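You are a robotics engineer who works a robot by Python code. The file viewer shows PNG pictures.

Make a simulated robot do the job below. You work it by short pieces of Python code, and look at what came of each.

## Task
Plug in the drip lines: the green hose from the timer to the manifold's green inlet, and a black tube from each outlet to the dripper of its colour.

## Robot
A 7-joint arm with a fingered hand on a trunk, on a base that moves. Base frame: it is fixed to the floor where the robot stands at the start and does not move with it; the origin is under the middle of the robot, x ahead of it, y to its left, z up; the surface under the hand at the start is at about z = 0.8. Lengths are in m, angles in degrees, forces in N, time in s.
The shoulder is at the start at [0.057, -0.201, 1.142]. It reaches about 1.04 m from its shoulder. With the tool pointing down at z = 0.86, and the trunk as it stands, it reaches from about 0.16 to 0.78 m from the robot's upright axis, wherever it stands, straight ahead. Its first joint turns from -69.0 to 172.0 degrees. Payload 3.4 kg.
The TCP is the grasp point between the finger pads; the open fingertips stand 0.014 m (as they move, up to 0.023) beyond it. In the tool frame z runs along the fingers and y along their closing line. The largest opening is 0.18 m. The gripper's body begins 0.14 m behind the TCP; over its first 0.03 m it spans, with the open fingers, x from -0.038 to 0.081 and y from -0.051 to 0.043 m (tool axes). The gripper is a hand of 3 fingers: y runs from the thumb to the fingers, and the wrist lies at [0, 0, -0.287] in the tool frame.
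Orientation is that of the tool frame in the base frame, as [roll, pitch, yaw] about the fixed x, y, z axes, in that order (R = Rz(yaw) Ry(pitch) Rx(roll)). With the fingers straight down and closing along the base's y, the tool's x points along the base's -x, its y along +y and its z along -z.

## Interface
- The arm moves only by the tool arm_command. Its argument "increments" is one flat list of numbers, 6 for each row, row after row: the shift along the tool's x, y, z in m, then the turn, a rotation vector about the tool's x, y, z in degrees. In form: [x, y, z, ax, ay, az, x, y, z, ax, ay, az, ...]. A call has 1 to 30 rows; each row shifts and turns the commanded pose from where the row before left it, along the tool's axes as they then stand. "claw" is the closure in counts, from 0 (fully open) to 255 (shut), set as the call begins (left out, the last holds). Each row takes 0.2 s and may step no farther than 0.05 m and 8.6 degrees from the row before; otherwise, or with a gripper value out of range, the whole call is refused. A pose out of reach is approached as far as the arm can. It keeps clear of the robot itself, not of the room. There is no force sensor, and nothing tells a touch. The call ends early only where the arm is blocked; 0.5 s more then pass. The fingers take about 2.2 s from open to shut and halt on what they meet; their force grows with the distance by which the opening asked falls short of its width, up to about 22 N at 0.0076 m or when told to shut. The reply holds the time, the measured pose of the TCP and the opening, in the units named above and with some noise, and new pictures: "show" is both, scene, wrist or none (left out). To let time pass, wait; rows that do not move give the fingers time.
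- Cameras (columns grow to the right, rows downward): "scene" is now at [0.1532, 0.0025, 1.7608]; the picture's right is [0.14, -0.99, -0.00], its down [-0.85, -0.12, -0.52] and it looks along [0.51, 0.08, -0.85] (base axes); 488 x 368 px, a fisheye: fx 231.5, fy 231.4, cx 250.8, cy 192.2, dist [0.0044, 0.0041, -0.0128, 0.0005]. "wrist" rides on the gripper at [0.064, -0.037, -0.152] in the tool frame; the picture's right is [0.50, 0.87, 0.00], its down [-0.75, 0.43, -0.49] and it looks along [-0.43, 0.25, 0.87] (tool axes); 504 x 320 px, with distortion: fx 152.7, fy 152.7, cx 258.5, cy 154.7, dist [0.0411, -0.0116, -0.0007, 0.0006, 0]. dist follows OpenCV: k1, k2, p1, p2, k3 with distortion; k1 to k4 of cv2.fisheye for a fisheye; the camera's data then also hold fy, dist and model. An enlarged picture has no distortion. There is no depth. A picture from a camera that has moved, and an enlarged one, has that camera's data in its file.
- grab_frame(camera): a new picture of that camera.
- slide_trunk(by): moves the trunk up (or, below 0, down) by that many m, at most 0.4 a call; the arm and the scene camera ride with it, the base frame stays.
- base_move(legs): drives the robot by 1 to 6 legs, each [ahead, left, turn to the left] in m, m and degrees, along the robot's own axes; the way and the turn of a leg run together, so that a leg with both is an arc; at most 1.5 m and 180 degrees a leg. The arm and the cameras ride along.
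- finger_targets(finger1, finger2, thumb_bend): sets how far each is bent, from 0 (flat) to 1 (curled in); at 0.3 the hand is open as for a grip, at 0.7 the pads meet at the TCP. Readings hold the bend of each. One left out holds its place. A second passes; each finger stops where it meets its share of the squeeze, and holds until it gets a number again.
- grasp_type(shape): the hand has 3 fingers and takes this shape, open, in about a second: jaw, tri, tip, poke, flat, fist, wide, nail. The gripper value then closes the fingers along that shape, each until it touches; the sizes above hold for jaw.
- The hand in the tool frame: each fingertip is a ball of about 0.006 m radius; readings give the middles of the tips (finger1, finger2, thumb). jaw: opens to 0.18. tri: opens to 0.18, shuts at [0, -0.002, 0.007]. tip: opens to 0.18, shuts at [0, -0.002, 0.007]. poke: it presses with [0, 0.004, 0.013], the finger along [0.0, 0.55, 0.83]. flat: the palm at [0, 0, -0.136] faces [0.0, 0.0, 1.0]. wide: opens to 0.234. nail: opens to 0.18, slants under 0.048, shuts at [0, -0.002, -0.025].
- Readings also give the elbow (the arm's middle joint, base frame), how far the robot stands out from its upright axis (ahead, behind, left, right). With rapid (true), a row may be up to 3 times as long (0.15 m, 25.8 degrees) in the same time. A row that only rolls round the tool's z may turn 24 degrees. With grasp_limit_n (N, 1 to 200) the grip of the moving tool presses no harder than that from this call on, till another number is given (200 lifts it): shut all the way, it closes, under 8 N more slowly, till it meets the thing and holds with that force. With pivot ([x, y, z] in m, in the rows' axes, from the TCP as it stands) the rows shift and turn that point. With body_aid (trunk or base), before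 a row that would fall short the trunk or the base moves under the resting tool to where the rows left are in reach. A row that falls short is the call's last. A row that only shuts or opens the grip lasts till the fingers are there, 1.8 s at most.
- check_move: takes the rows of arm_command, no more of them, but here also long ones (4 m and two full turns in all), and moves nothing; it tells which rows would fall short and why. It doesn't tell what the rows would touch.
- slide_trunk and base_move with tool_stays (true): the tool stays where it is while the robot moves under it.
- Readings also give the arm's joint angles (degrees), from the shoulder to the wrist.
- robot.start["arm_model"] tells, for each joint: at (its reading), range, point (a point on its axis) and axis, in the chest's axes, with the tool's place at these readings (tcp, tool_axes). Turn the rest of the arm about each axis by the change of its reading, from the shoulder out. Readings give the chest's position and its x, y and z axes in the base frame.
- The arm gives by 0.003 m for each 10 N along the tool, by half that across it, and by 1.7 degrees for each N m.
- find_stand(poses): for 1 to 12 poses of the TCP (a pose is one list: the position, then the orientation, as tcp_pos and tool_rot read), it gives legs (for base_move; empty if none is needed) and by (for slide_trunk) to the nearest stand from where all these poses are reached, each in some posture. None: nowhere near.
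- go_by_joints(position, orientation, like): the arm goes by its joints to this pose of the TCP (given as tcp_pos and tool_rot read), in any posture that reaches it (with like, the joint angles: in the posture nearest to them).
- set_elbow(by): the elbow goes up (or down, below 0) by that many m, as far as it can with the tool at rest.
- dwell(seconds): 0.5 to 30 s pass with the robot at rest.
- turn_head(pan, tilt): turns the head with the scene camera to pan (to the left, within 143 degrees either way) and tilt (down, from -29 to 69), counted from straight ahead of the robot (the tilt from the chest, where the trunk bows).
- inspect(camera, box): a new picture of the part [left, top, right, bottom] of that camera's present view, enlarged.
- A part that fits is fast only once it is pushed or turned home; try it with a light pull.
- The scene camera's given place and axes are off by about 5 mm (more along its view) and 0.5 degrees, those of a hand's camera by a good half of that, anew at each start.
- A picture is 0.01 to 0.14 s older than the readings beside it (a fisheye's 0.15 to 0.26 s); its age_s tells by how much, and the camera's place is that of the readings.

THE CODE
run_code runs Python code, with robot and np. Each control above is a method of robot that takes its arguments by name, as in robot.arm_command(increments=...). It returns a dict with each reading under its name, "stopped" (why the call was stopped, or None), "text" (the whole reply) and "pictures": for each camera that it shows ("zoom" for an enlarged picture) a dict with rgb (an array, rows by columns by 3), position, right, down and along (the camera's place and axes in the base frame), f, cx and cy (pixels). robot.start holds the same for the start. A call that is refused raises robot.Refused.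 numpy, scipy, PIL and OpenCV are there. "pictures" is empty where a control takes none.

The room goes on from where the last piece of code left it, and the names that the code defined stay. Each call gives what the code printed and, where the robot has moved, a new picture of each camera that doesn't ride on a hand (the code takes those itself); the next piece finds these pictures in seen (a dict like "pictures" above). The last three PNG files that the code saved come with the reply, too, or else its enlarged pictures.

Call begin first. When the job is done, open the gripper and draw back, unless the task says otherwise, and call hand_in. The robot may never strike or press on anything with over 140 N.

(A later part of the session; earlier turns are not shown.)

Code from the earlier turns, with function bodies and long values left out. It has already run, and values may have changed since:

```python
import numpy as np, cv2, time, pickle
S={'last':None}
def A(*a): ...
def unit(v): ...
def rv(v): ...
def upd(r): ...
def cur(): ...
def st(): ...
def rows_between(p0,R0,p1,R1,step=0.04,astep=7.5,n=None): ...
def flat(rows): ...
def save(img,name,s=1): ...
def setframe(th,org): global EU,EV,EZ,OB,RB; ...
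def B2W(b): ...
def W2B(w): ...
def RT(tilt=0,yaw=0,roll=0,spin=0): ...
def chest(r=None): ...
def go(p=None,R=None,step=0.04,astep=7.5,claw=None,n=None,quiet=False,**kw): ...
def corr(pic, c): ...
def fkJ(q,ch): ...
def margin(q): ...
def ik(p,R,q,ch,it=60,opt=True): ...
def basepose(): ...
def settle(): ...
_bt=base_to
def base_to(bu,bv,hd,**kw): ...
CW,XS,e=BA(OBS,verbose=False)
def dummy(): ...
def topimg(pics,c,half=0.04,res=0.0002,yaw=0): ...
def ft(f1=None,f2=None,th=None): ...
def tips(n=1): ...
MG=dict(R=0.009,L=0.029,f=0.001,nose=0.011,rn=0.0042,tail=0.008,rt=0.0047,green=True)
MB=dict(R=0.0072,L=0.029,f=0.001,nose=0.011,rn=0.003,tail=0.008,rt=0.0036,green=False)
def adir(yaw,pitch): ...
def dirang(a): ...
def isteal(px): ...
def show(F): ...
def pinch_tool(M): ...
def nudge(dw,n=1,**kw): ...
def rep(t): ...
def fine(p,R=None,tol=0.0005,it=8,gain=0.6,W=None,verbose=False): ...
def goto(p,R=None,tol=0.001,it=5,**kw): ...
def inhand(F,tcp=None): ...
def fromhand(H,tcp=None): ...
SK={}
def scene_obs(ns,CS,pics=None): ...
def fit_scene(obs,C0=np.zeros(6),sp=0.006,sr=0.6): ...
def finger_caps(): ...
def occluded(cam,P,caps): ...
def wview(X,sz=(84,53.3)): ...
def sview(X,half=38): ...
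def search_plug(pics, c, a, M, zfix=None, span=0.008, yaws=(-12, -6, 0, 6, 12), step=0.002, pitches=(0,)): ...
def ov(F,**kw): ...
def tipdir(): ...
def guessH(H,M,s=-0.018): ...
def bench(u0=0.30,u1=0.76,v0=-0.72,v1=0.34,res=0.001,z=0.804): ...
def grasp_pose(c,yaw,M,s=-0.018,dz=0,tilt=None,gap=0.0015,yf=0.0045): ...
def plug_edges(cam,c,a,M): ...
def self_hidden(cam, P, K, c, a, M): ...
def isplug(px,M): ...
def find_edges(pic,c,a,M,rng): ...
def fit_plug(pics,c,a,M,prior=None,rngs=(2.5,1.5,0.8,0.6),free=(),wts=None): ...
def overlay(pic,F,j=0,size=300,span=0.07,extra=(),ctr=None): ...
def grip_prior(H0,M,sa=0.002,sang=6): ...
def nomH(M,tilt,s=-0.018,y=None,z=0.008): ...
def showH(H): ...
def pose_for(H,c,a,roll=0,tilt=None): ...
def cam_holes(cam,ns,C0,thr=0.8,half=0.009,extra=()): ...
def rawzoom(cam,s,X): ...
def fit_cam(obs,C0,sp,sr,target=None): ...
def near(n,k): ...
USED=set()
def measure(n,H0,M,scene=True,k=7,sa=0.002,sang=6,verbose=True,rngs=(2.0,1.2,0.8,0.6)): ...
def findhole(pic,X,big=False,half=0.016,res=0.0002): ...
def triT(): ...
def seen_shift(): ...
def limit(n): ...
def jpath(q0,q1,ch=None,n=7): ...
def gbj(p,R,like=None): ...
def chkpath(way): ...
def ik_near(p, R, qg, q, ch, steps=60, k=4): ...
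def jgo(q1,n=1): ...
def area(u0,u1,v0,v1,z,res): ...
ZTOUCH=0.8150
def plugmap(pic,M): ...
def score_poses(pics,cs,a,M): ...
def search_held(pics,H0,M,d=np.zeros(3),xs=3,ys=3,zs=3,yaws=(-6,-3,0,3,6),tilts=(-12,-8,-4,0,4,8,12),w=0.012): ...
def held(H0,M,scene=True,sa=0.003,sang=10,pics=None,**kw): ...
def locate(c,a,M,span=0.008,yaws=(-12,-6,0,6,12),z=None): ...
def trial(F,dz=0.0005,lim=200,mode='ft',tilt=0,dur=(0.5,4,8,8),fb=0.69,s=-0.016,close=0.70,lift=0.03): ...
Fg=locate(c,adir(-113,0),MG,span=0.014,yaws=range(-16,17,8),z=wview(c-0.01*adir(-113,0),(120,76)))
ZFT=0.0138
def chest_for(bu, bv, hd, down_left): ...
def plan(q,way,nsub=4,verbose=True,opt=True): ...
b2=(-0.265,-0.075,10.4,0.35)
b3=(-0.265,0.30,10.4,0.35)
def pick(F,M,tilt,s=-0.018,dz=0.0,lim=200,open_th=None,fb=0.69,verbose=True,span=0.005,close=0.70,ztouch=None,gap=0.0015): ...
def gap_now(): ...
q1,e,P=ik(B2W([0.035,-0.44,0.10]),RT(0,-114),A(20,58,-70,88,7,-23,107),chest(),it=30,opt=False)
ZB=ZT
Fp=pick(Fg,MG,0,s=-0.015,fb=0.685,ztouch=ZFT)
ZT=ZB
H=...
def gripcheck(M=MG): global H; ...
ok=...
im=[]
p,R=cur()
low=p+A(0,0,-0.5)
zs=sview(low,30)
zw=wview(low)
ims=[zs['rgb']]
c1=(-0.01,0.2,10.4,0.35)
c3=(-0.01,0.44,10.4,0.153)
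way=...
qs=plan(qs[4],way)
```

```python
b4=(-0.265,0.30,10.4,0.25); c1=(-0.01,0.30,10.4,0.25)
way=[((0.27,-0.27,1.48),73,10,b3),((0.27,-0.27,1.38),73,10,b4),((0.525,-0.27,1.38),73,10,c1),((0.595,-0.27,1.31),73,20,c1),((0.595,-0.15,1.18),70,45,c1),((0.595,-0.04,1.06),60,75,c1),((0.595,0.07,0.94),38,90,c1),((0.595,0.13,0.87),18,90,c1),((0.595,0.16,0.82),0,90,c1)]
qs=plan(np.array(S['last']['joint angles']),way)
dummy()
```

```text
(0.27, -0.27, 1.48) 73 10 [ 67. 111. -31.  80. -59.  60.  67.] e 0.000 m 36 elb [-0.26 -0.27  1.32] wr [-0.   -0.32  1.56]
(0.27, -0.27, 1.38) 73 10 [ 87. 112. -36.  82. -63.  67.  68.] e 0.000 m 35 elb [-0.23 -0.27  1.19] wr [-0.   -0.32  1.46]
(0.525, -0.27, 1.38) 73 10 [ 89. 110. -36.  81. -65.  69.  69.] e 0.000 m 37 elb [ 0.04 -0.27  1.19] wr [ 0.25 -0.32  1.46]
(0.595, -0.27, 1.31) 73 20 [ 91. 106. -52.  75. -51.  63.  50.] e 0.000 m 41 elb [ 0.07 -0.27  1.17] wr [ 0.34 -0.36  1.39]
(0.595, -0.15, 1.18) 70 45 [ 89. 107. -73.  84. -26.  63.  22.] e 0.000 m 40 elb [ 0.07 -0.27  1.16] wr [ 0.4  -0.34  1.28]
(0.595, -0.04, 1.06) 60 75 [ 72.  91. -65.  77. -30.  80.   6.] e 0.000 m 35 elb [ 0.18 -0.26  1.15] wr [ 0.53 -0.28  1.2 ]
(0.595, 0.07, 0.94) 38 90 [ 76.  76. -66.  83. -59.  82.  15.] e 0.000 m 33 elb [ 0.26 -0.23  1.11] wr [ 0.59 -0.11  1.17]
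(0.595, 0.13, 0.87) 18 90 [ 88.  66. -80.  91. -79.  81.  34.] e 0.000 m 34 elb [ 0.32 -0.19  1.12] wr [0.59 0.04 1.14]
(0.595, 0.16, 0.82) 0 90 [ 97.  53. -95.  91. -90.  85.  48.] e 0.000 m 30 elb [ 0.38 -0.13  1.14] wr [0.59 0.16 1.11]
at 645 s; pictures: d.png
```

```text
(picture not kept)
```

```python
im=[]
r=go(B2W([0.27,-0.27,1.49]),RT(73,10),step=0.03)
r=upd(robot.slide_trunk(by=-0.1)); st()
r=_bt(-0.01,0.30,10.4); upd(robot.dwell(seconds=1.5)); ok=gripcheck()
for b,tl,yw,_ in [((0.585,-0.27,1.36),73,15,0),((0.595,-0.27,1.31),73,20,0),((0.595,-0.15,1.18),70,45,0),((0.595,-0.04,1.06),60,75,0),((0.595,0.08,0.94),38,90,0),((0.595,0.145,0.87),18,90,0),((0.595,0.18,0.832),0,90,0)]:
    if not ok: break
    r=go(B2W(b),RT(tl,yw),step=0.025,astep=6); ok=r['ok'] or np.linalg.norm(cur()[0]-B2W(b))<0.02; print(r['joint angles'],W2B(r['elbow']))
    if b[2]==1.36: upd(robot.dwell(seconds=2))
gripcheck()
if ok:
    r=go(B2W([0.595,0.18,0.8195]),RT(0,90),step=0.006); ft(None,None,0.58); r=nudge(0.06*EZ,3)
    r=go(B2W([0.45,0.15,1.05]),RT(0,60)); 
    r=go(B2W([0.22,-0.25,1.1]),RT(0,20))
    r=upd(robot.turn_head(pan=-45,tilt=52))
    save(bench(),'o.png')
```

```text
t 650.9 p [0.3083, -0.2257, 1.3915] rot [-179.0, 73.2, -160.2] w 0.0119 q [60.8, 135.8, -44.0, 89.4, -20.3, 45.7, 45.9] base [-0.3044, 0.25, 19.3] trunk [-0.25, 0.293]
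base [-0.0067  0.3028 10.63  ]
H [-14.6  -7.5   6.5] yaw 2.4 tilt 4.9
gap 0.0249 sc 1.89 655.2
[56.1, 126.1, -41.8, 81.7, -19.6, 47.8, 40.0] [ 0.0059 -0.23    1.2964]
[62.5, 121.4, -48.9, 82.3, -19.7, 49.3, 33.6] [ 0.0182 -0.2455  1.2608]
[71.9, 112.5, -64.3, 88.7, -16.1, 58.8, 15.6] [ 0.0548 -0.2661  1.209 ]
[65.5, 93.6, -59.0, 80.2, -29.0, 78.6, 6.5] [ 0.1721 -0.2624  1.1547]
[74.0, 77.2, -62.7, 87.1, -59.8, 81.4, 17.7] [ 0.265  -0.2286  1.1098]
[79.7, 64.9, -67.8, 93.6, -83.0, 85.7, 38.0] [ 0.3329 -0.1819  1.0937]
[84.8, 51.3, -74.7, 93.3, -97.6, 96.1, 50.9] [ 0.4018 -0.1137  1.09  ]
H [-13.2  -7.2   5.7] yaw 1.4 tilt -1.0
gap 0.0249 sc 1.87 670.6
OFF by 0.3015 m 25.7 deg time: 679.9 | tcp_pos: [0.3646, 0.066, 1.0652] | tool_rot: [179.9, 0.1, -125.4] | width: 0.0277 | shape: fingers | bend: [0.68, 0.68, 0.57] | fingertips: [[0.0096, 0.0056, 0.0077], [-0.0108, 0.0052, 0.0071], [0.0
at 681 s; pictures: scene, o.png
```

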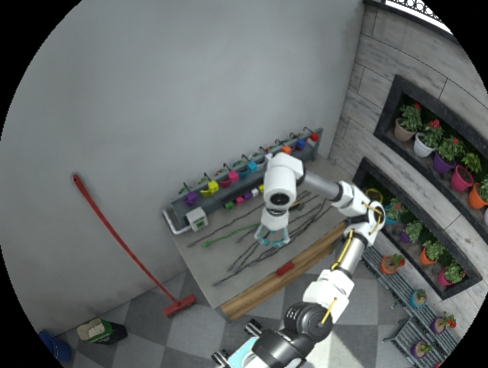

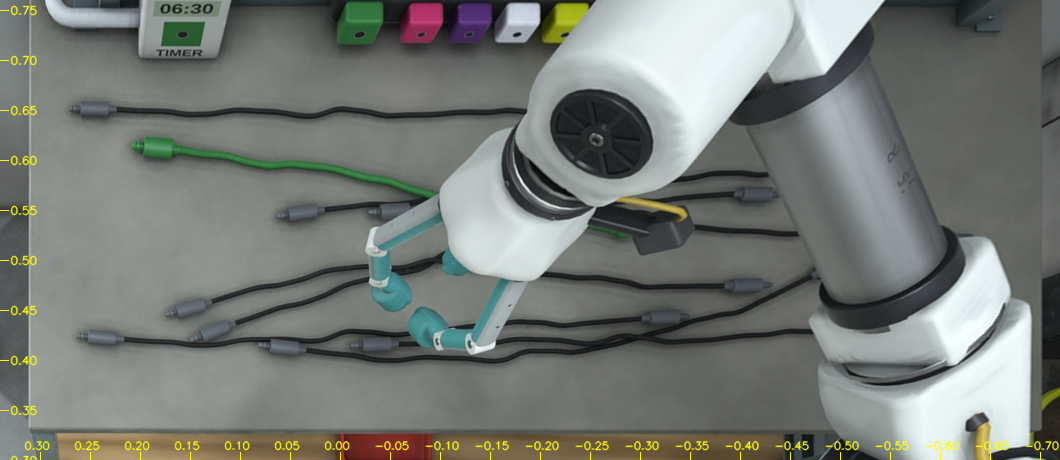

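```python
st(); print(W2B(S['last']['elbow']))
qh,e,P=ik(B2W([0.33,-0.25,1.12]),RT(0,10),A(40,130,-25,100,-55,85,75),chest(),it=30,opt=False); print(qh.round(),e)
jpath(S['last']['joint angles'],qh,n=6); dummy()
```

```text
t 681.1 p [0.3647, 0.0659, 1.0651] rot [179.9, 0.1, -125.4] w 0.0277 q [116.4, 86.5, -78.0, 122.2, -70.3, 116.3, 95.5] base [-0.0534, 0.2983, 19.5] trunk [-0.271, 0.271]
[ 0.2004 -0.2532  1.1878]
[ 50. 134. -44.  96. -59.  95.  67.] 2.690661261007921e-16
[116.  86. -78. 122. -70. 116.  96.] tcp [0.37 0.01 1.07] elbow [ 0.2  -0.26  1.19] wrist [0.37 0.01 1.36]
[103.  96. -71. 117. -68. 112.  90.] tcp [ 0.36 -0.02  1.05] elbow [ 0.14 -0.27  1.17] wrist [ 0.39 -0.06  1.33]
[ 90. 106. -64. 112. -66. 108.  84.] tcp [ 0.36 -0.07  1.04] elbow [ 0.08 -0.27  1.18] wrist [ 0.38 -0.14  1.31]
[ 77. 115. -58. 106. -64. 104.  78.] tcp [ 0.35 -0.13  1.04] elbow [ 0.03 -0.27  1.22] wrist [ 0.36 -0.2   1.32]
[ 63. 125. -51. 101. -62.  99.  72.] tcp [ 0.33 -0.2   1.07] elbow [-0.01 -0.24  1.29] wrist [ 0.34 -0.24  1.35]
[ 50. 134. -44.  96. -59.  95.  67.] tcp [ 0.33 -0.25  1.12] elbow [-0.02 -0.21  1.36] wrist [ 0.33 -0.25  1.41]
at 681 s; pictures: d.png
```

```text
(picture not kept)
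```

```python
ok=jgo(qh,2)
def park():
    b=basepose(); p=B2W([b[0]+0.13,b[1]-0.62,1.12]); r=go(p,RT(-5,0),step=0.05,astep=8.5); return r
def look_bench():
    b=basepose(); pan=np.degrees(np.arctan2(-0.2-b[1],0.55-b[0]-0.1))-b[2]
    upd(robot.turn_head(pan=float(pan),tilt=52)); 
park(); st(); look_bench()
save(bench(),'o.png')
save(topimg(S['bench'],B2W([0.53,-0.29,0.809]),0.06,0.0003)[0],'a.png')
```

```text
t 683.3 p [0.3627, -0.0452, 1.0361] rot [165.1, 1.9, -146.2] w 0.0277 q [79.1, 111.5, -57.8, 109.8, -63.3, 104.3, 80.7] base [-0.0534, 0.2983, 19.5] trunk [-0.271, 0.271]
t 685.1 p [0.3643, -0.1969, 1.1195] rot [180.0, 0.1, -161.0] w 0.0277 q [50.2, 134.7, -44.0, 96.7, -59.1, 95.2, 66.9] base [-0.0534, 0.2983, 19.5] trunk [-0.271, 0.271]
t 687.3 p [0.1715, -0.2928, 1.1186] rot [-179.8, -5.2, -171.3] w 0.0277 q [75.6, 147.1, -56.3, 96.8, -72.8, 113.4, 58.1] base [-0.0534, 0.2983, 19.5] trunk [-0.271, 0.271]
at 688 s; pictures: scene, o.png, a.png
```

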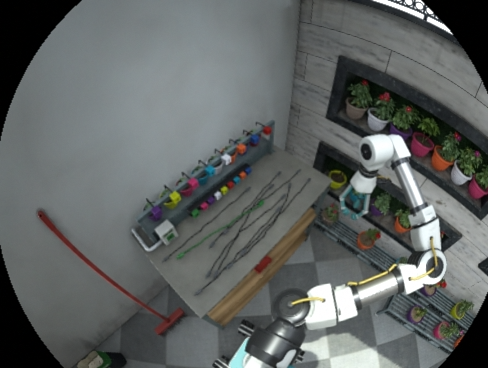

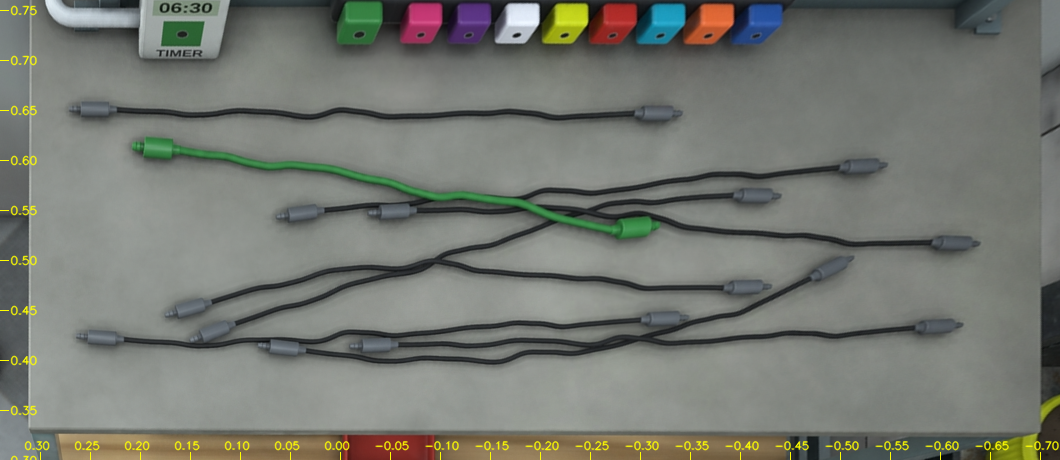

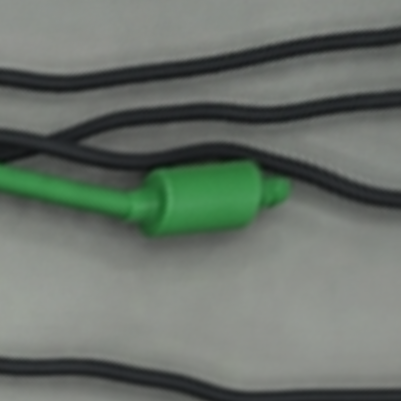

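```python
lib8=r'''
ZT=0.8018
MB.update(R=0.0068,L=0.0278,nose=0.0118)
def axis_at0(H): return H[0]-H[1]*H[0][0]/H[1][0]
def grip_prior(H0,M,sa=0.002,sang=6):
    p,R=cur(); T=np.array(S['last']['fingertips']); y0=(T[0,1]+T[1,1]+2*T[2,1])/4; z0=S.get('z0',axis_at0(H0)[2]); s0=(H0[0]-axis_at0(H0))@H0[1]
    def pr(c,a):
        ct=R.T@(c-p); at=R.T@a; q=ct-at*ct[0]/at[0]
        return [(q[1]-y0)/0.001,(q[2]-z0)/S.get('sz',0.0003),np.degrees(at[1])/4.0,((ct-q)@at-s0)/sa,np.degrees(np.linalg.norm(at-H0[1]))/sang]
    return pr
def measure(n,H0,M,scene=False,k=7,sa=0.002,sang=6,verbose=True,search=True,rngs=(1.0,0.7,0.6),fit=True,**kw):
    c,a=fromhand(H0); m=c-0.004*a; ns=[q for q in near(n,18) if q not in USED][:k]
    w=robot.grab_frame(camera='wrist')['pictures']['wrist']; zw=rawzoom('wrist',corr(w,CW),m)
    ow=cam_holes('wrist',ns,CW,0.86,extra=[zw]); cw,ew=fit_cam(ow,CW,0.0012,0.12,n) if ow else (CW,None)
    pw0=corr(zw,CW); pw=corr(zw,cw)
    d=pw['position']+(np.stack([pw['right'],pw['down'],pw['along']],1)@np.stack([pw0['right'],pw0['down'],pw0['along']]))@(c-pw0['position'])-c
    pics=[pw]; p,R=cur(); gp=grip_prior(H0,M,sa,sang); sc=0
    if search:
        H1,sc=search_held(pics,H0,M,d=d,**dict(dict(xs=2,ys=1.5,zs=0,yaws=(-4,-2,0,2,4),tilts=(-8,-4,0,4,8)),**kw)); c,a=fromhand(H1)
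    if fit: F=fit_plug(pics,c+d,a,M,rngs=rngs,prior=lambda cc,aa:gp(cc-d,aa))
    else: F=dict(c=c+d,a=a,M=M,pics=pics,n=[0],rms=0)
    F['d']=d; F['H']=(R.T@(F['c']-d-p),R.T@F['a']); F['sc']=sc
    F['tip']=RB.T@(F['c']+M['nose']*F['a']-SK[n]); F['ow']=ow; F['cam']=pw['position']
    if verbose:
        print('holes',[q['n'] for q in ow],'shift',(RB.T@d*1000).round(1),'tip-hole',(F['tip']*1000).round(1),'ang',np.round(dirang(F['a']),1),'n',F['n'],'rms %.2f sc %.2f'%(F['rms'],sc),end=' '); showH(F['H'])
    return F
def posture(p,R,ref,n=1,verbose=False,opt=False):
    q,e,P=ik(p,R,np.array(ref,float),chest(),it=40,opt=opt)
    q0=np.array(S['last']['joint angles']); T=[fkJ(q0*(1-s)+s*q,chest()) for s in np.linspace(0,1,12)]
    tc=np.array([W2B(t[0]) for t in T]); wr=np.array([W2B(t[3][5]) for t in T])
    print('posture',q.round(),'e %.3f m %.0f'%(e,margin(q)),'zmin %.2f umax %.2f %.2f'%(tc[:,2].min(),tc[:,0].max(),wr[:,0].max()))
    if e>0.003 or tc[:,2].min()<0.88 or tc[:,0].max()>0.62 or wr[:,0].max()>0.63: print('posture not taken'); return False
    r=gbj(p,R,q); return r is not None and not r['stopped']
'''
open('lib8.py','w').write(lib8); exec(lib8)
r=go(B2W([0.36,-0.18,1.12]),RT(10,30))
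r=upd(robot.slide_trunk(by=0.153-abs(S['last']['trunk travel left (down, up)'][0])))
r=base_to(0.0,0.44,10)
r=upd(robot.turn_head(pan=-35,tilt=45))
ok=posture(B2W([0.56,0.13,0.95]),RT(26,70),[20,115,-10,110,-60,60,50])
r=go(B2W([0.605,0.165,0.87]),RT(26,85))
Fg=locate(B2W([0.613,0.195,0.811]),adir(86,0),MG,span=0.01); show(Fg)
Fp=pick(Fg,MG,26,s=-0.0195,fb=0.697); im=[overlay(S['Fpick']['pic'],S['Fpick'])]
if Fp is not None:
    H=Fp['H']; showH(H); S['z0']=axis_at0(H)[2]+0.0005
    r=nudge(0.03*EZ,2); F=held(H,MG,scene=False,ys=3,zs=0); showH(F['H']); im+=ov(F); H=F['H']
    if F['sc']>0.6:
        p,R=pose_for(H,SK['T']-0.06*EU+0.003*EZ,EU); r=go(p,R,step=0.02,astep=7); st(); print(S['last']['fingertips'])
        F=measure('T',H,MG); im+=ov(F,extra=[SK['T']]); H=F['H']
save(np.hstack(im),'a.png',1.4)
```

```text
base [-0.0043  0.4335 10.93  ]
posture [ 41. 109. -22. 100. -50.  77.  31.] e 0.000 m 38 zmin 0.95 umax 0.56 0.52
t 700.9 p [0.5327, 0.215, 0.9499] rot [179.6, 25.9, -101.6] w 0.0277 q [40.3, 110.1, -20.2, 102.3, -50.0, 76.9, 33.9] base [-0.0683, 0.4293, 19.9] trunk [-0.154, 0.389]
c [0.6116 0.1929 0.8116] ang [85.79 -0.55] n [64] rms 0.59 sd [0.05 0.24 0.23 0.16 0.42] []
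c [0.612  0.1939 0.8112] ang [86.41  0.13] n [60] rms 0.81 sd [0.05 0.27 0.21 0.16 0.49] []
pick err tool mm [-0.1  0.1  0.7] dz -0.6
[0.69, 0.69, 0.66] [[0.0075, 0.0051, 0.0068], [-0.0081, 0.005, 0.0074], [0.0006, -0.0205, 0.0115]] 711.8
H [-17.6 -12.8  14.9] yaw 0.2 tilt 25.5
H [-15.6  -9.   15.5] yaw 3.9 tilt 28.6
t 715.7 p [0.5858, 0.2663, 0.851] rot [179.4, 28.8, -175.2] w 0.0126 q [7.8, 143.1, -11.3, 122.5, -75.9, 27.8, 142.8] base [-0.0683, 0.4295, 19.9] trunk [-0.154, 0.389]
[[0.0092, 0.0026, 0.0078], [-0.0066, 0.0037, 0.0068], [-0.0002, -0.023, 0.0109]]
holes ['T', 'G', 'Mpink'] shift [-2.6  0.5 -0.5] tip-hole [-50.5   2.2   3.2] ang [3.  2.3] n [27] rms 0.98 sc 1.37 H [-17.7  -9.   16.1] yaw 6.8 tilt 26.6
at 716 s; pictures: scene, a.png
```

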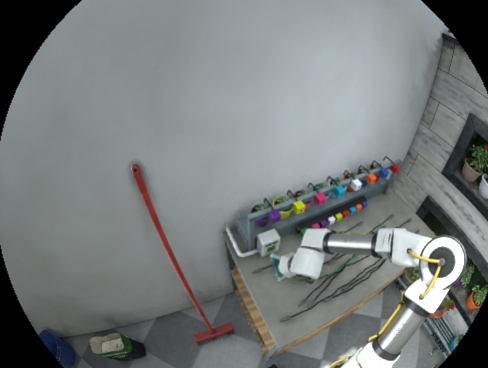

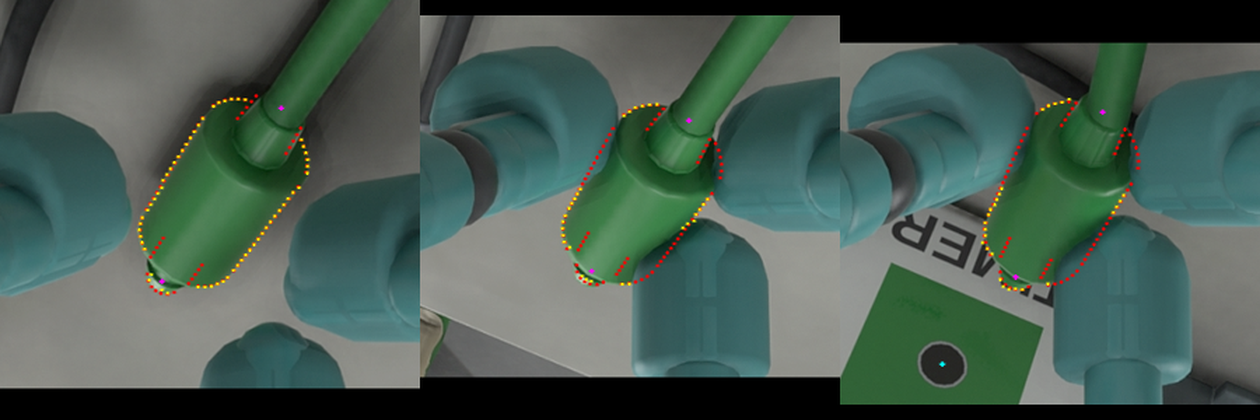

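```python
CAMT=A(0.064,-0.037,-0.152)
def los(H,M,R): return R@unit(H[0]+M['nose']*H[1]-CAMT)
def tip_pose(n,H,M,off,d,roll=0,a=None):
    a=EU if a is None else a
    p,R=pose_for(H,SK[n]+off-M['nose']*a-d,a,roll=roll); return p,R
n='T'; M=MG; d=F['d']
p,R=tip_pose(n,H,M,np.zeros(3),d); L=los(H,M,R); print(W2B(L))
p,R=tip_pose(n,H,M,-0.009*L,d); r=go(p,R,step=0.015); fine(p,R,0.0007,3)
F2=measure(n,H,M,search=False,fit=False); F3=measure(n,H,M,search=False,rngs=(0.8,0.6)); print(S['last']['time'],S['last']['fingertips'])
save(np.hstack([overlay(F2['pics'][0],F2,None,size=500,span=0.055,extra=[SK[n]]),overlay(F3['pics'][0],F3,0,size=500,span=0.055,extra=[SK[n]])]),'a.png')
```

```text
[ 0.8175  0.0519 -0.5736]
holes ['G', 'Mpink'] shift [-0.3  1.7 -0.5] tip-hole [-4.5 -0.2  4.6] ang [ 0.1 -0.1] n [0] rms 0.00 sc 0.00 H [-17.7  -9.   16.1] yaw 6.8 tilt 26.6
holes ['G', 'Mpink'] shift [-0.3  1.6 -0.6] tip-hole [-6.1 -0.6  7.6] ang [-1.1  5.2] n [31] rms 0.52 sc 0.00 H [-17.1  -9.3  13.7] yaw 5.6 tilt 21.3
718.6 [[0.0095, 0.0023, 0.0061], [-0.0075, 0.0042, 0.0077], [-0.0002, -0.023, 0.0109]]
at 719 s; pictures: scene, a.png
```

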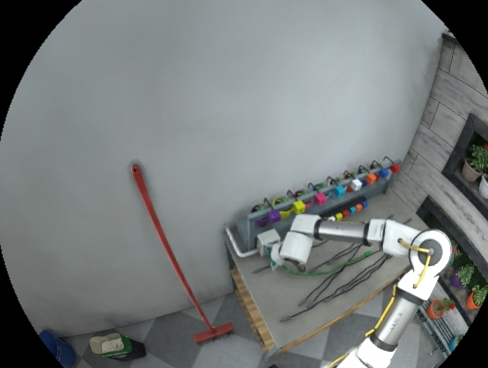

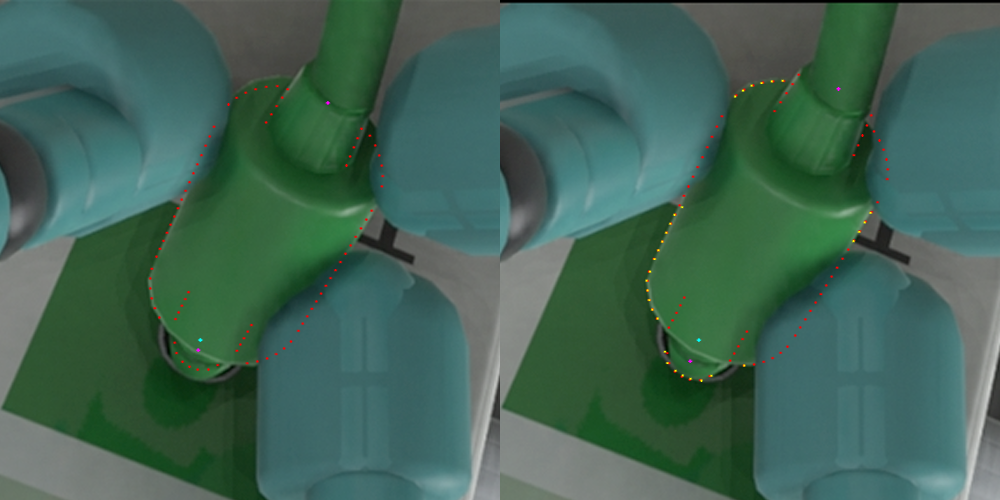

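```python
H=F3['H']; d=F3['d']; aa=adir(0,1.5)
p,R=tip_pose(n,H,M,np.zeros(3),d,a=aa); L=los(H,M,R)
p,R=tip_pose(n,H,M,-0.005*L,d,a=aa); r=go(p,R,step=0.01); fine(p,R,0.0006,3)
F3=measure(n,H,M,search=False,rngs=(0.8,0.6)); im=[overlay(F3['pics'][0],F3,0,size=400,span=0.055,extra=[SK[n]])]
t=F3['tip']; Lb=RB.T@L; lat=t-Lb*(t@Lb); print('off the sight line',(lat*1000).round(1),'along',round(t@Lb*1000,1))
if np.linalg.norm(lat)<0.0025:
    H=F3['H']; p0=cur()[0]
    mv=RB@(-lat+Lb*(-(t@Lb)+0.001)); r=nudge(mv,2); print((RB.T@(cur()[0]-p0-mv)*1000).round(1))
    r=nudge(0.006*EU+0.0005*EZ,3); mv+=0.006*EU+0.0005*EZ; print((RB.T@(cur()[0]-p0-mv)*1000).round(1),r['fingertips'])
    F4=measure(n,H,M,search=False,rngs=(1.2,0.8,0.6)); im+=[overlay(F4['pics'][0],F4,0,size=400,span=0.055,extra=[SK[n]])]
    im.append(overlay(sview(SK[n],30),F4,None,size=400,span=0.16))
save(np.hstack(im),'a.png')
```

```text
holes ['G', 'Mpink'] shift [-0.1  1.  -0.3] tip-hole [-5.7 -2.4  4.2] ang [-3.3  3. ] n [27] rms 1.01 sc 0.00 H [-15.5 -10.   12.5] yaw 2.3 tilt 19.5
off the sight line [-0.1 -1.9 -0.3] along -7.2
[-3.3 -0.8  2.5]
[-5.4  1.  -0. ] [[0.0136, 0.0013, 0.0076], [-0.0049, 0.0031, 0.0059], [0.0002, -0.0234, 0.0112]]
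holes ['G'] shift [-0.6  0.4 -1.1] tip-hole [ 3.1 -0.3 -1.7] ang [-3.6  1.4] n [21] rms 1.15 sc 0.00 H [-17.5 -10.3  13.6] yaw 2.3 tilt 20.6
at 721 s; pictures: scene, a.png
```

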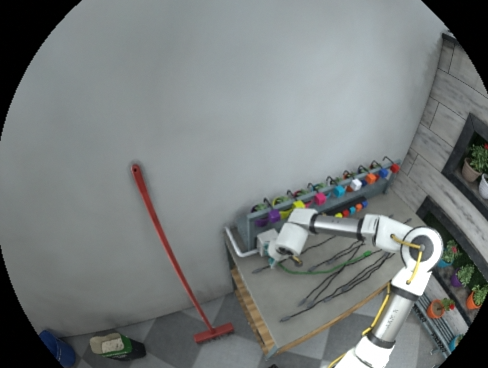

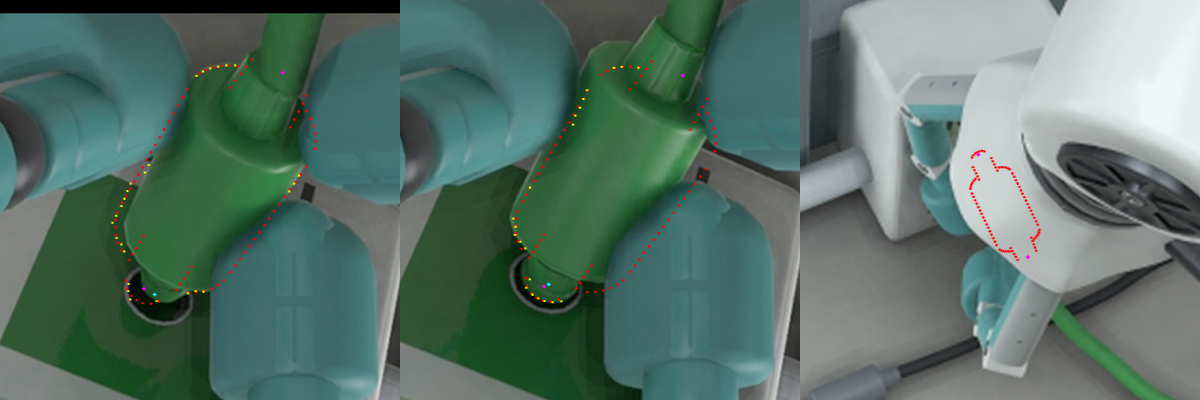

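```python
r=nudge(-0.004*EU); print(r['fingertips'],r['time'])
S['sz']=0.001
ims=[]
for t0 in (0,-10,-20):
    t=np.radians(19.5+t0); a=A(-np.cos(t),0.06,np.sin(t)); a=unit(a); Ht=(axis_at0(H)+a*0.0165,a)
    if t0==0: Fx=measure(n,Ht,M,search=False,fit=False); pw=Fx['pics'][0]; d=Fx['d']
    c,a=fromhand(Ht); gp=grip_prior(Ht,M,0.004,15)
    Fx=fit_plug([pw],c+d,a,M,rngs=(2,1.2,0.8,0.6),prior=lambda cc,aa:gp(cc-d,aa)); Fx['H']=inhand(dict(c=Fx['c']-d,a=Fx['a']))
    print(t0,'tip',(RB.T@(Fx['c']+M['nose']*Fx['a']-SK[n])*1000).round(1),np.round(dirang(Fx['a']),1),Fx['n'],round(Fx['rms'],2),end=' '); showH(Fx['H']); ims.append(overlay(pw,Fx,0,size=420,span=0.058,extra=[SK[n]]))
S['sz']=0.0003
save(np.hstack(ims),'a.png')
```

```text
[[0.0123, 0.0005, 0.0066], [-0.0049, 0.0031, 0.0059], [0.0004, -0.0229, 0.011]] 721.8
holes ['G'] shift [ 0.5  0.8 -0.3] tip-hole [ 0.9 -0.5 -0. ] ang [-2.4  2.8] n [0] rms 0.00 sc 0.00 H [-15.5  -9.7  12.5] yaw 3.4 tilt 19.5
0 tip [-2.2 -0.7  4.1] [-2.6 11.7] [35] 0.66 H [-13.8 -10.2   9.3] yaw 3.1 tilt 10.6
-10 tip [-2.1 -0.8  4.2] [-2.7 12.3] [33] 0.64 H [-13.9 -10.2   9.4] yaw 3.0 tilt 10.0
-20 tip [-2.1 -0.8  4.5] [-2.7 12.9] [35] 0.59 H [-13.9 -10.2   9.3] yaw 3.0 tilt 9.4
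at 722 s; pictures: scene, a.png
```

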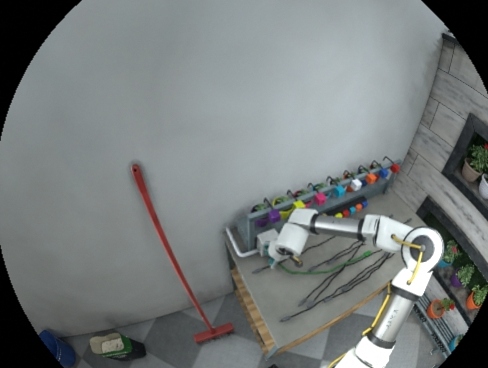

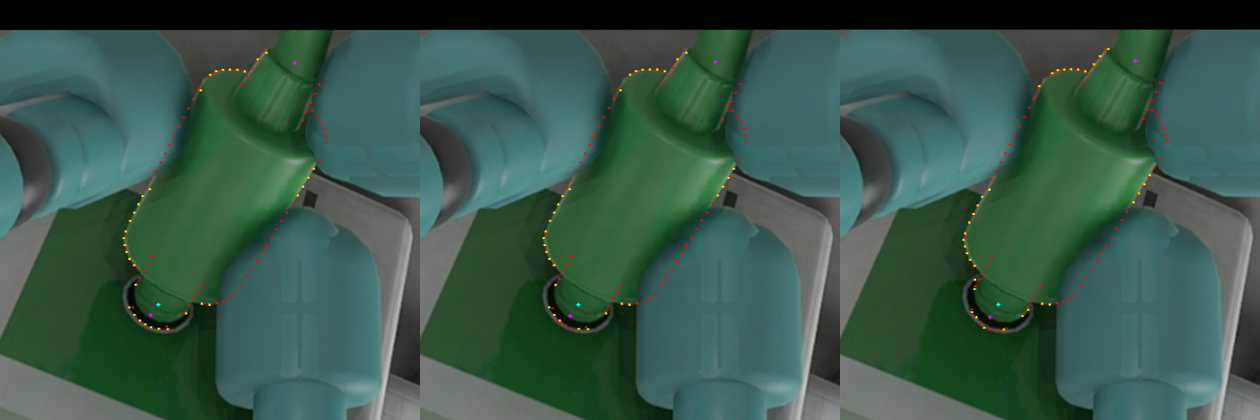

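```python
def wshot(X,size=420,span=0.06,extra=(),F=None):
    z=wview(X); F=F or dict(c=X+5*EZ,a=EU,M=MG)
    return overlay(z,F,None,size=size,span=span,ctr=X,extra=extra)
p0=cur()[0]; cmd=np.zeros(3); ims=[]
for du,dz in [(0.002,0.002),(0.002,0.0022),(0.003,0)]:
    r=nudge(du*EU+dz*EZ,2); cmd+=A(du,0,dz); print('cmd',cmd*1000,'got',(RB.T@(cur()[0]-p0)*1000).round(1),r['fingertips'],r['time'])
    ims.append(wshot(SK[n]-0.016*EU,extra=[SK[n]]))
save(np.hstack(ims),'a.png')
```

```text
cmd [2. 0. 2.] got [ 0.4 -0.2  0.3] [[0.0123, 0.0005, 0.0066], [-0.0049, 0.0031, 0.0059], [0.0004, -0.0229, 0.011]] 722.5
cmd [4.  0.  4.2] got [1.4 0.5 1.5] [[0.0143, 0.0011, 0.0076], [-0.0049, 0.0031, 0.0059], [0.0004, -0.0229, 0.011]] 723.1
cmd [7.  0.  4.2] got [ 2.5 -0.8  3. ] [[0.0048, 0.0087, 0.0065], [-0.0046, 0.0056, 0.0084], [-0.0005, -0.0218, 0.0114]] 724.0
at 724 s; pictures: scene, a.png
```

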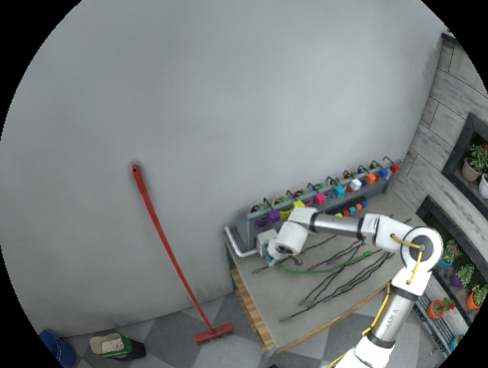

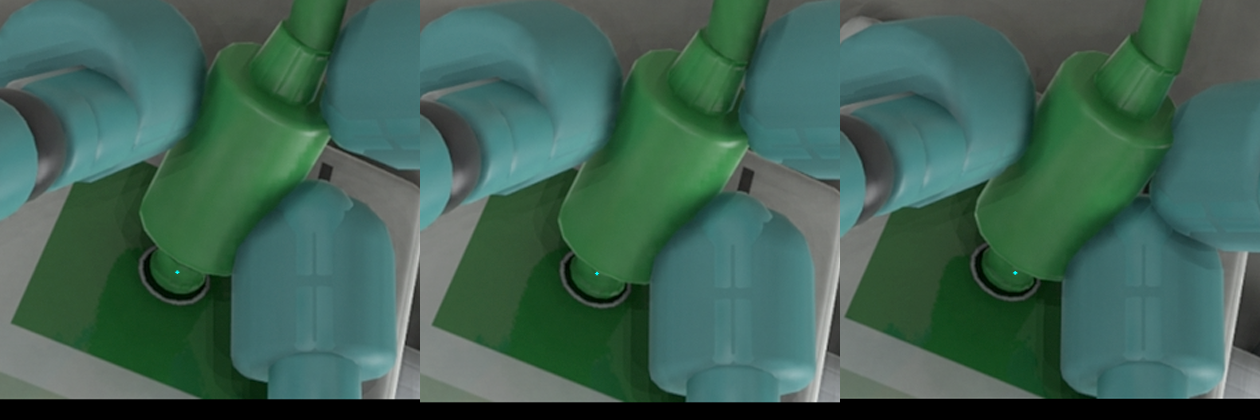

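```python
p,R=cur(); print('tool tilt',np.degrees(np.arcsin(R[:,2]@EU)))
for nm,q in [('thumbpt',(0,-0.008,0.0085)),('f2',(-0.0046,0.0056,0.0084)),('DIP',(-0.0294,0.017,-0.0196))]: print(nm,(RB.T@(p+R@A(*q)-SK['T'])*1000).round(1))
r=nudge(-0.004*EU); print(r['fingertips'])
zs=sview(SK['T'],24); save(np.hstack([wshot(SK[n]-0.016*EU,488,extra=[SK[n]]),overlay(zs,dict(c=SK[n]+5*EZ,a=EU,M=MG),None,size=488,span=0.13,ctr=SK[n],extra=[SK[n]])]),'a.png')
```

```text
tool tilt 22.34437903235268
thumbpt [-24.5   1.6   0.6]
f2 [-19.   14.7   2.4]
DIP [-5.7 25.2 37.6]
[[0.0067, 0.0028, 0.0067], [-0.0057, 0.0042, 0.0064], [-0.0001, -0.022, 0.0108]]
at 725 s; pictures: scene, a.png
```

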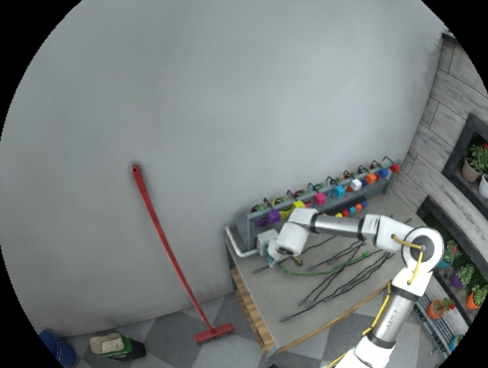

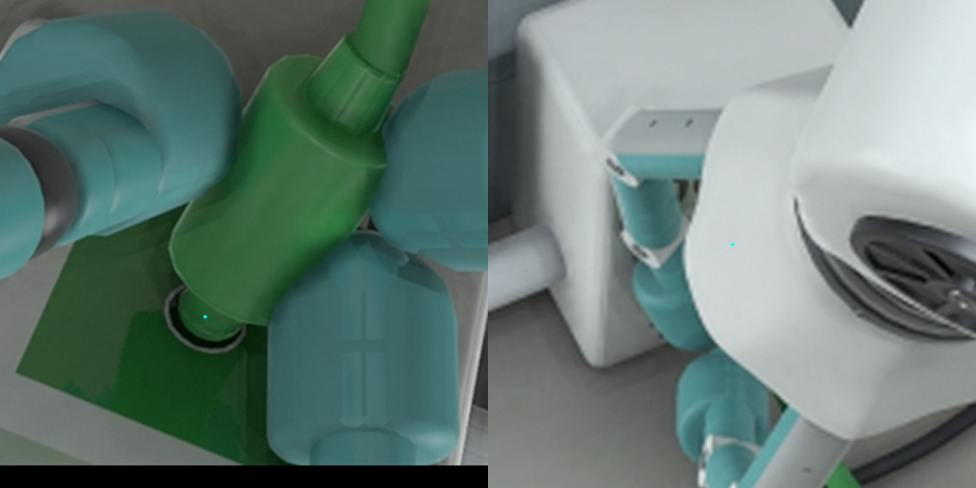

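```python
GP=A(0,-0.008,0.0085)
def relmove(dw,rotw=None,n=2,piv=GP,**kw):
    p,R=cur(); Rn=R if rotw is None else rv(rotw)@R; pn=p+R@piv+np.array(dw)-Rn@piv
    return upd(robot.arm_command(increments=flat(rows_between(p,R,pn,Rn,n=n)),**kw))
def gp_rel(n): p,R=cur(); return RB.T@(p+R@GP-SK[n])
ims=[]; g0=gp_rel(n); print(g0*1000); cmd=0
for i in range(4):
    du=0.0032 if i else 0.0035; cmd+=du
    r=relmove(du*EU,-3.5*EV); print('cmd',round((g0[0]+cmd)*1000,1),'at',(gp_rel(n)*1000).round(1),r['fingertips'],r['time'])
    ims.append(wshot(SK[n]-0.014*EU,320,extra=[SK[n]]))
    if g0[0]+cmd-gp_rel(n)[0]>0.007: break
save(np.hstack(ims),'a.png')
```

```text
[-25.6354   3.0339  -1.2142]
cmd -22.1 at [-24.    2.5   1. ] [[0.0082, 0.0044, 0.0077], [-0.0058, 0.0032, 0.0065], [0.0001, -0.0228, 0.0117]] 725.6
cmd -18.9 at [-22.1   2.7  -0.5] [[0.0102, 0.0035, 0.0076], [-0.0081, 0.0023, 0.0063], [0.0001, -0.0228, 0.0117]] 726.4
cmd -15.7 at [-19.    2.2   1.1] [[0.0107, 0.0045, 0.0076], [-0.0073, 0.0035, 0.0076], [0.0001, -0.0228, 0.0117]] 727.3
cmd -12.5 at [-15.6   2.8  -0.5] [[0.0124, 0.0025, 0.0081], [-0.0056, 0.0031, 0.0074], [0.0001, -0.0228, 0.0117]] 728.3
at 728 s; pictures: scene, a.png
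```

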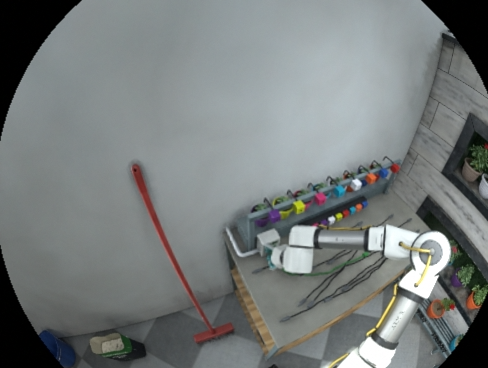

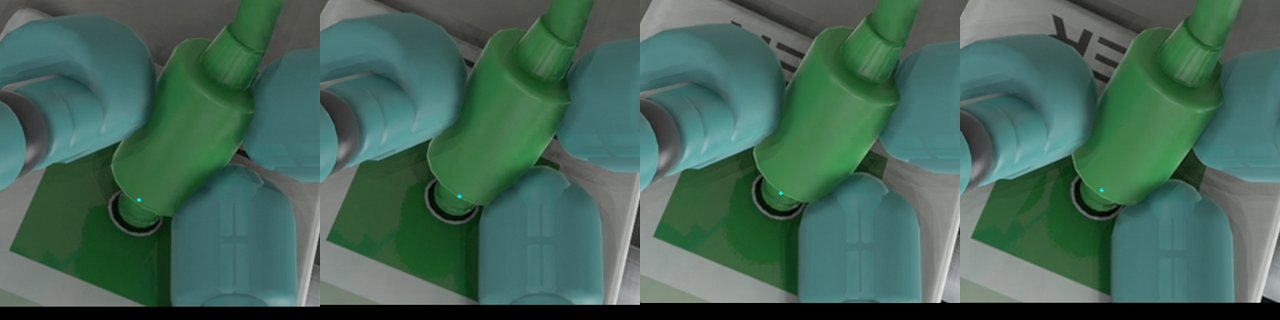

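```python
w=robot.grab_frame(camera='wrist')['pictures']['wrist']; zw=rawzoom('wrist',corr(w,CW),SK[n]-0.015*EU); pw=corr(zw,CW)
ims=[]
for pt,yw in [(10,0),(22,5)]:
    a=adir(yw,pt); c=SK[n]+0.003*EU-M['nose']*a
    Fx=fit_plug([pw],c,a,dict(M),rngs=(2.5,1.5,0.8,0.6),prior=lambda cc,aa:[((cc+M['nose']*aa-SK[n])@EU-0.003)/0.001])
    print('tip',(RB.T@(Fx['c']+M['nose']*Fx['a']-SK[n])*1000).round(1),np.round(dirang(Fx['a']),1),Fx['n'],round(Fx['rms'],2),end=' '); showH(inhand(Fx)); ims.append(overlay(pw,Fx,0,size=560,span=0.056,extra=[SK[n]]))
save(np.hstack(ims),'a.png')
```

```text
tip [-1.7 -1.1  4.9] [-4.3 16.5] [33] 0.91 H [ -3.5 -10.8   8.6] yaw 1.4 tilt 19.9
tip [2.1 0.6 3.2] [ 5.8 25.7] [33] 1.25 H [ -5.1 -10.6  14. ] yaw 10.5 tilt 10.4
at 728 s; pictures: a.png
```

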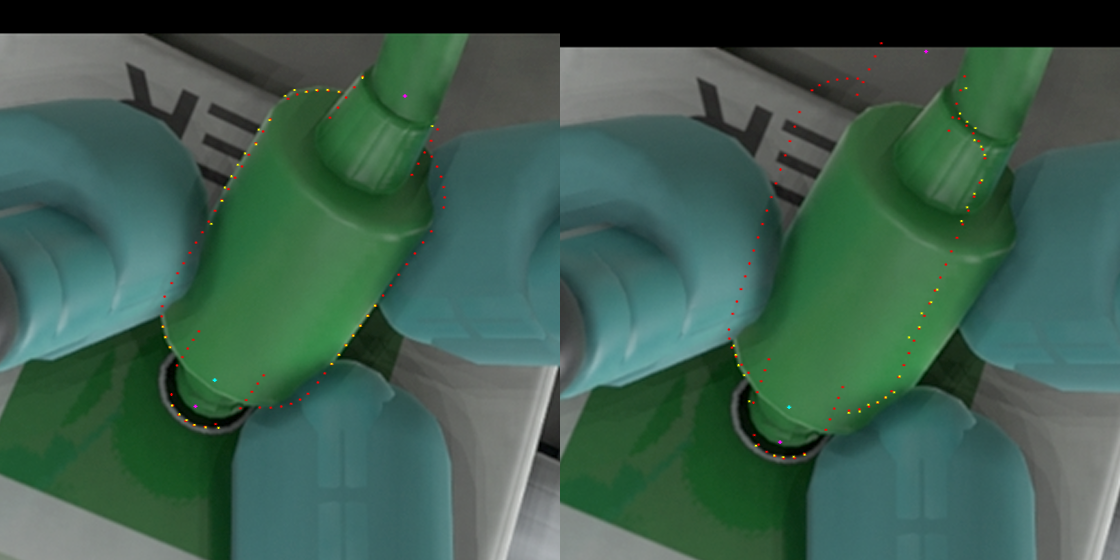

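```python
r=nudge(-0.03*EU,2)
r=go(B2W([0.615,0.20,0.838]),RT(15,70),step=0.03); print(r['fingertips'])
r=go(B2W([0.612,0.205,0.822]),RT(10,75),step=0.01)
ft(None,None,0.57); r=nudge(0.06*EZ,3)
r=go(B2W([0.45,0.05,1.0]),RT(5,40)); park(); look_bench(); st()
save(bench(),'o.png')
```

```text
[[0.0064, 0.0036, 0.0067], [-0.008, 0.0052, 0.0057], [0.0003, -0.0123, 0.0091]]
OFF by 0.1244 m 12.4 deg time: 738.9 | tcp_pos: [0.2406, -0.0804, 1.0825] | tool_rot: [179.4, -2.5, -159.0] | width: 0.0274 | shape: fingers | bend: [0.69, 0.69, 0.56] | fingertips: [[0.0064, 0.0036, 0.0067], [-0.008, 0.0052, 0.0057], [-
t 740.3 p [0.2405, -0.0803, 1.0825] rot [179.5, -2.5, -159.0] w 0.0274 q [75.0, 147.0, -43.4, 95.7, -61.0, 115.3, 53.9] base [-0.0684, 0.4296, 19.9] trunk [-0.154, 0.389]
at 740 s; pictures: scene, o.png
```

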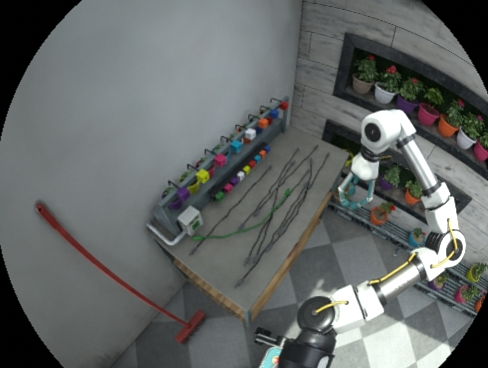

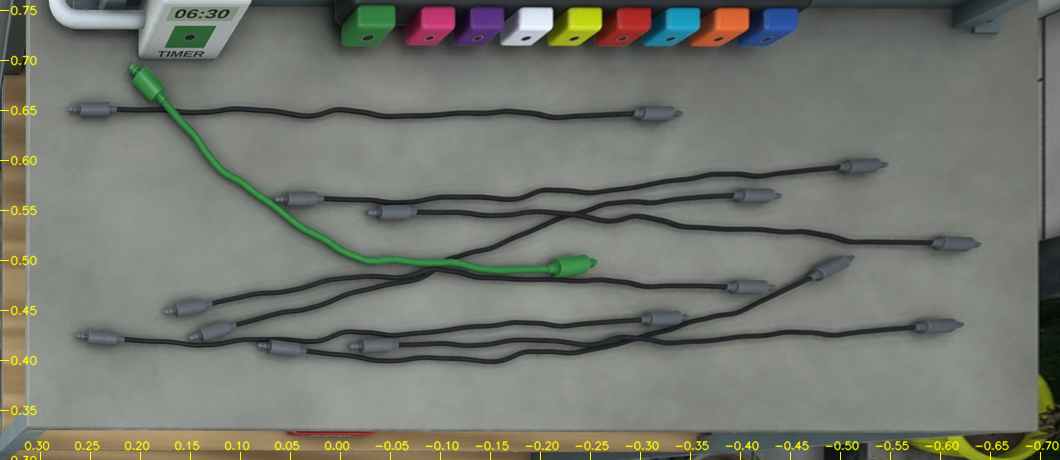

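```python
for off in (0.3,0.4):
  for dl in (0.153,0.22):
    cb=(-0.01,-0.39+off,10,dl); print(cb)
    way=[((0.594,-0.515,0.815),13,-85,cb),((0.62,-0.44,0.86),13,-45,cb),((0.68,-0.39,0.85),13,0,cb)]
    plan(A(20,120,-10,100,110,-70,40),way)
dummy()
```

```text
(-0.01, -0.09000000000000002, 10, 0.153)
(0.594, -0.515, 0.815) 13 -85 [ -2. 113.  10. 117.  96. -80.  38.] e 0.000 m 27 elb [ 0.26 -0.6   1.18] wr [ 0.59 -0.45  1.09]
(0.62, -0.44, 0.86) 13 -45 [ -4. 115.  20. 122.  97. -78.   6.] e 0.000 m 22 elb [ 0.27 -0.59  1.2 ] wr [ 0.57 -0.39  1.14]
(0.68, -0.39, 0.85) 13 0 [-17. 116.  31. 115.  99. -69. -40.] e 0.000 m 29 elb [ 0.3  -0.58  1.19] wr [ 0.62 -0.39  1.13]
(-0.01, -0.09000000000000002, 10, 0.22)
(0.594, -0.515, 0.815) 13 -85 [-26. 116.  17. 112.  92. -71.  40.] e 0.000 m 31 elb [ 0.28 -0.59  1.24] wr [ 0.59 -0.45  1.09]
(0.62, -0.44, 0.86) 13 -45 [-24. 117.  23. 118.  91. -69.   8.] e 0.000 m 26 elb [ 0.28 -0.58  1.25] wr [ 0.57 -0.39  1.14]
(0.68, -0.39, 0.85) 13 0 [-34. 121.  31. 110.  96. -59. -39.] e 0.000 m 26 elb [ 0.31 -0.56  1.25] wr [ 0.62 -0.39  1.13]
(-0.01, 0.010000000000000009, 10, 0.153)
(0.594, -0.515, 0.815) 13 -85 [  9. 110.  -4. 108.  94. -79.  24.] e 0.000 m 36 elb [ 0.23 -0.52  1.17] wr [ 0.59 -0.45  1.09]
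(0.62, -0.44, 0.86) 13 -45 [ 11. 110.   3. 115.  95. -78.  -8.] e 0.000 m 29 elb [ 0.23 -0.52  1.17] wr [ 0.57 -0.39  1.14]
(0.68, -0.39, 0.85) 13 0 [ -6. 110.  20. 108. 100. -71. -54.] e 0.000 m 36 elb [ 0.27 -0.51  1.17] wr [ 0.62 -0.39  1.13]
(-0.01, 0.010000000000000009, 10, 0.22)
(0.594, -0.515, 0.815) 13 -85 [-19. 110.   9. 103.  91. -72.  26.] e 0.000 m 37 elb [ 0.25 -0.51  1.22] wr [ 0.59 -0.45  1.09]
(0.62, -0.44, 0.86) 13 -45 [-14. 110.  12. 111.  90. -71.  -6.] e 0.000 m 33 elb [ 0.24 -0.51  1.23] wr [ 0.57 -0.39  1.14]
(0.68, -0.39, 0.85) 13 0 [-27. 114.  24. 103.  98. -60. -54.] e 0.000 m 33 elb [ 0.28 -0.49  1.23] wr [ 0.62 -0.39  1.13]
at 740 s; pictures: d.png
```

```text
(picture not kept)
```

```python
r=go(B2W([0.34,-0.05,1.12]),RT(20,0)); st()
qa=np.array(S['last']['joint angles'])
qm=qa.copy(); qm[5]=0; qm2=qm.copy(); qm2[4]+=165; qm2[6]-=165
qf,e,P=ik(B2W([0.42,-0.02,1.08]),RT(15,-20),A(30,120,-15,105,105,-85,-40),chest(),it=30,opt=False); print(qf.round(),e)
jpath(qa,qm,n=3); jpath(qm2,qf,n=4)
dummy()
```

```text
t 741.6 p [0.3474, 0.0023, 1.1215] rot [180.0, 20.4, -171.1] w 0.0274 q [80.1, 139.3, -32.1, 102.1, -55.9, 102.0, 84.0] base [-0.0683, 0.4296, 19.9] trunk [-0.154, 0.389]
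[ 65. 136. -17. 124. 127. -92. -47.] 9.028097706800493e-17
[ 80. 139. -32. 102. -56. 102.  84.] tcp [ 0.34 -0.05  1.12] elbow [-0.05 -0.05  1.19] wrist [ 0.24 -0.05  1.39]
[ 80. 139. -32. 102. -56.  51.  84.] tcp [ 0.51 -0.07  1.3 ] elbow [-0.05 -0.05  1.19] wrist [ 0.24 -0.05  1.39]
[ 80. 139. -32. 102. -56.   0.  84.] tcp [ 0.48 -0.08  1.55] elbow [-0.05 -0.05  1.19] wrist [ 0.24 -0.05  1.39]
[ 80. 139. -32. 102. 109.   0. -81.] tcp [ 0.46 -0.21  1.56] elbow [-0.05 -0.05  1.19] wrist [ 0.22 -0.18  1.4 ]
[ 75. 138. -27. 109. 115. -31. -70.] tcp [ 0.56 -0.13  1.38] elbow [-0.04 -0.05  1.21] wrist [ 0.27 -0.12  1.4 ]
[ 70. 137. -22. 117. 121. -62. -59.] tcp [ 0.54 -0.05  1.2 ] elbow [-0.01 -0.05  1.22] wrist [ 0.32 -0.06  1.38]
[ 65. 136. -17. 124. 127. -92. -47.] tcp [ 0.42 -0.02  1.08] elbow [ 0.01 -0.05  1.24] wrist [0.35 0.01 1.36]
at 742 s; pictures: scene, d.png
```

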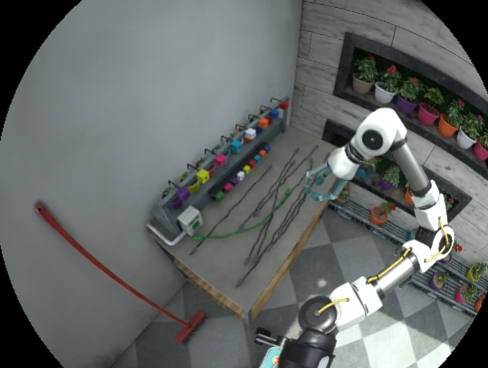

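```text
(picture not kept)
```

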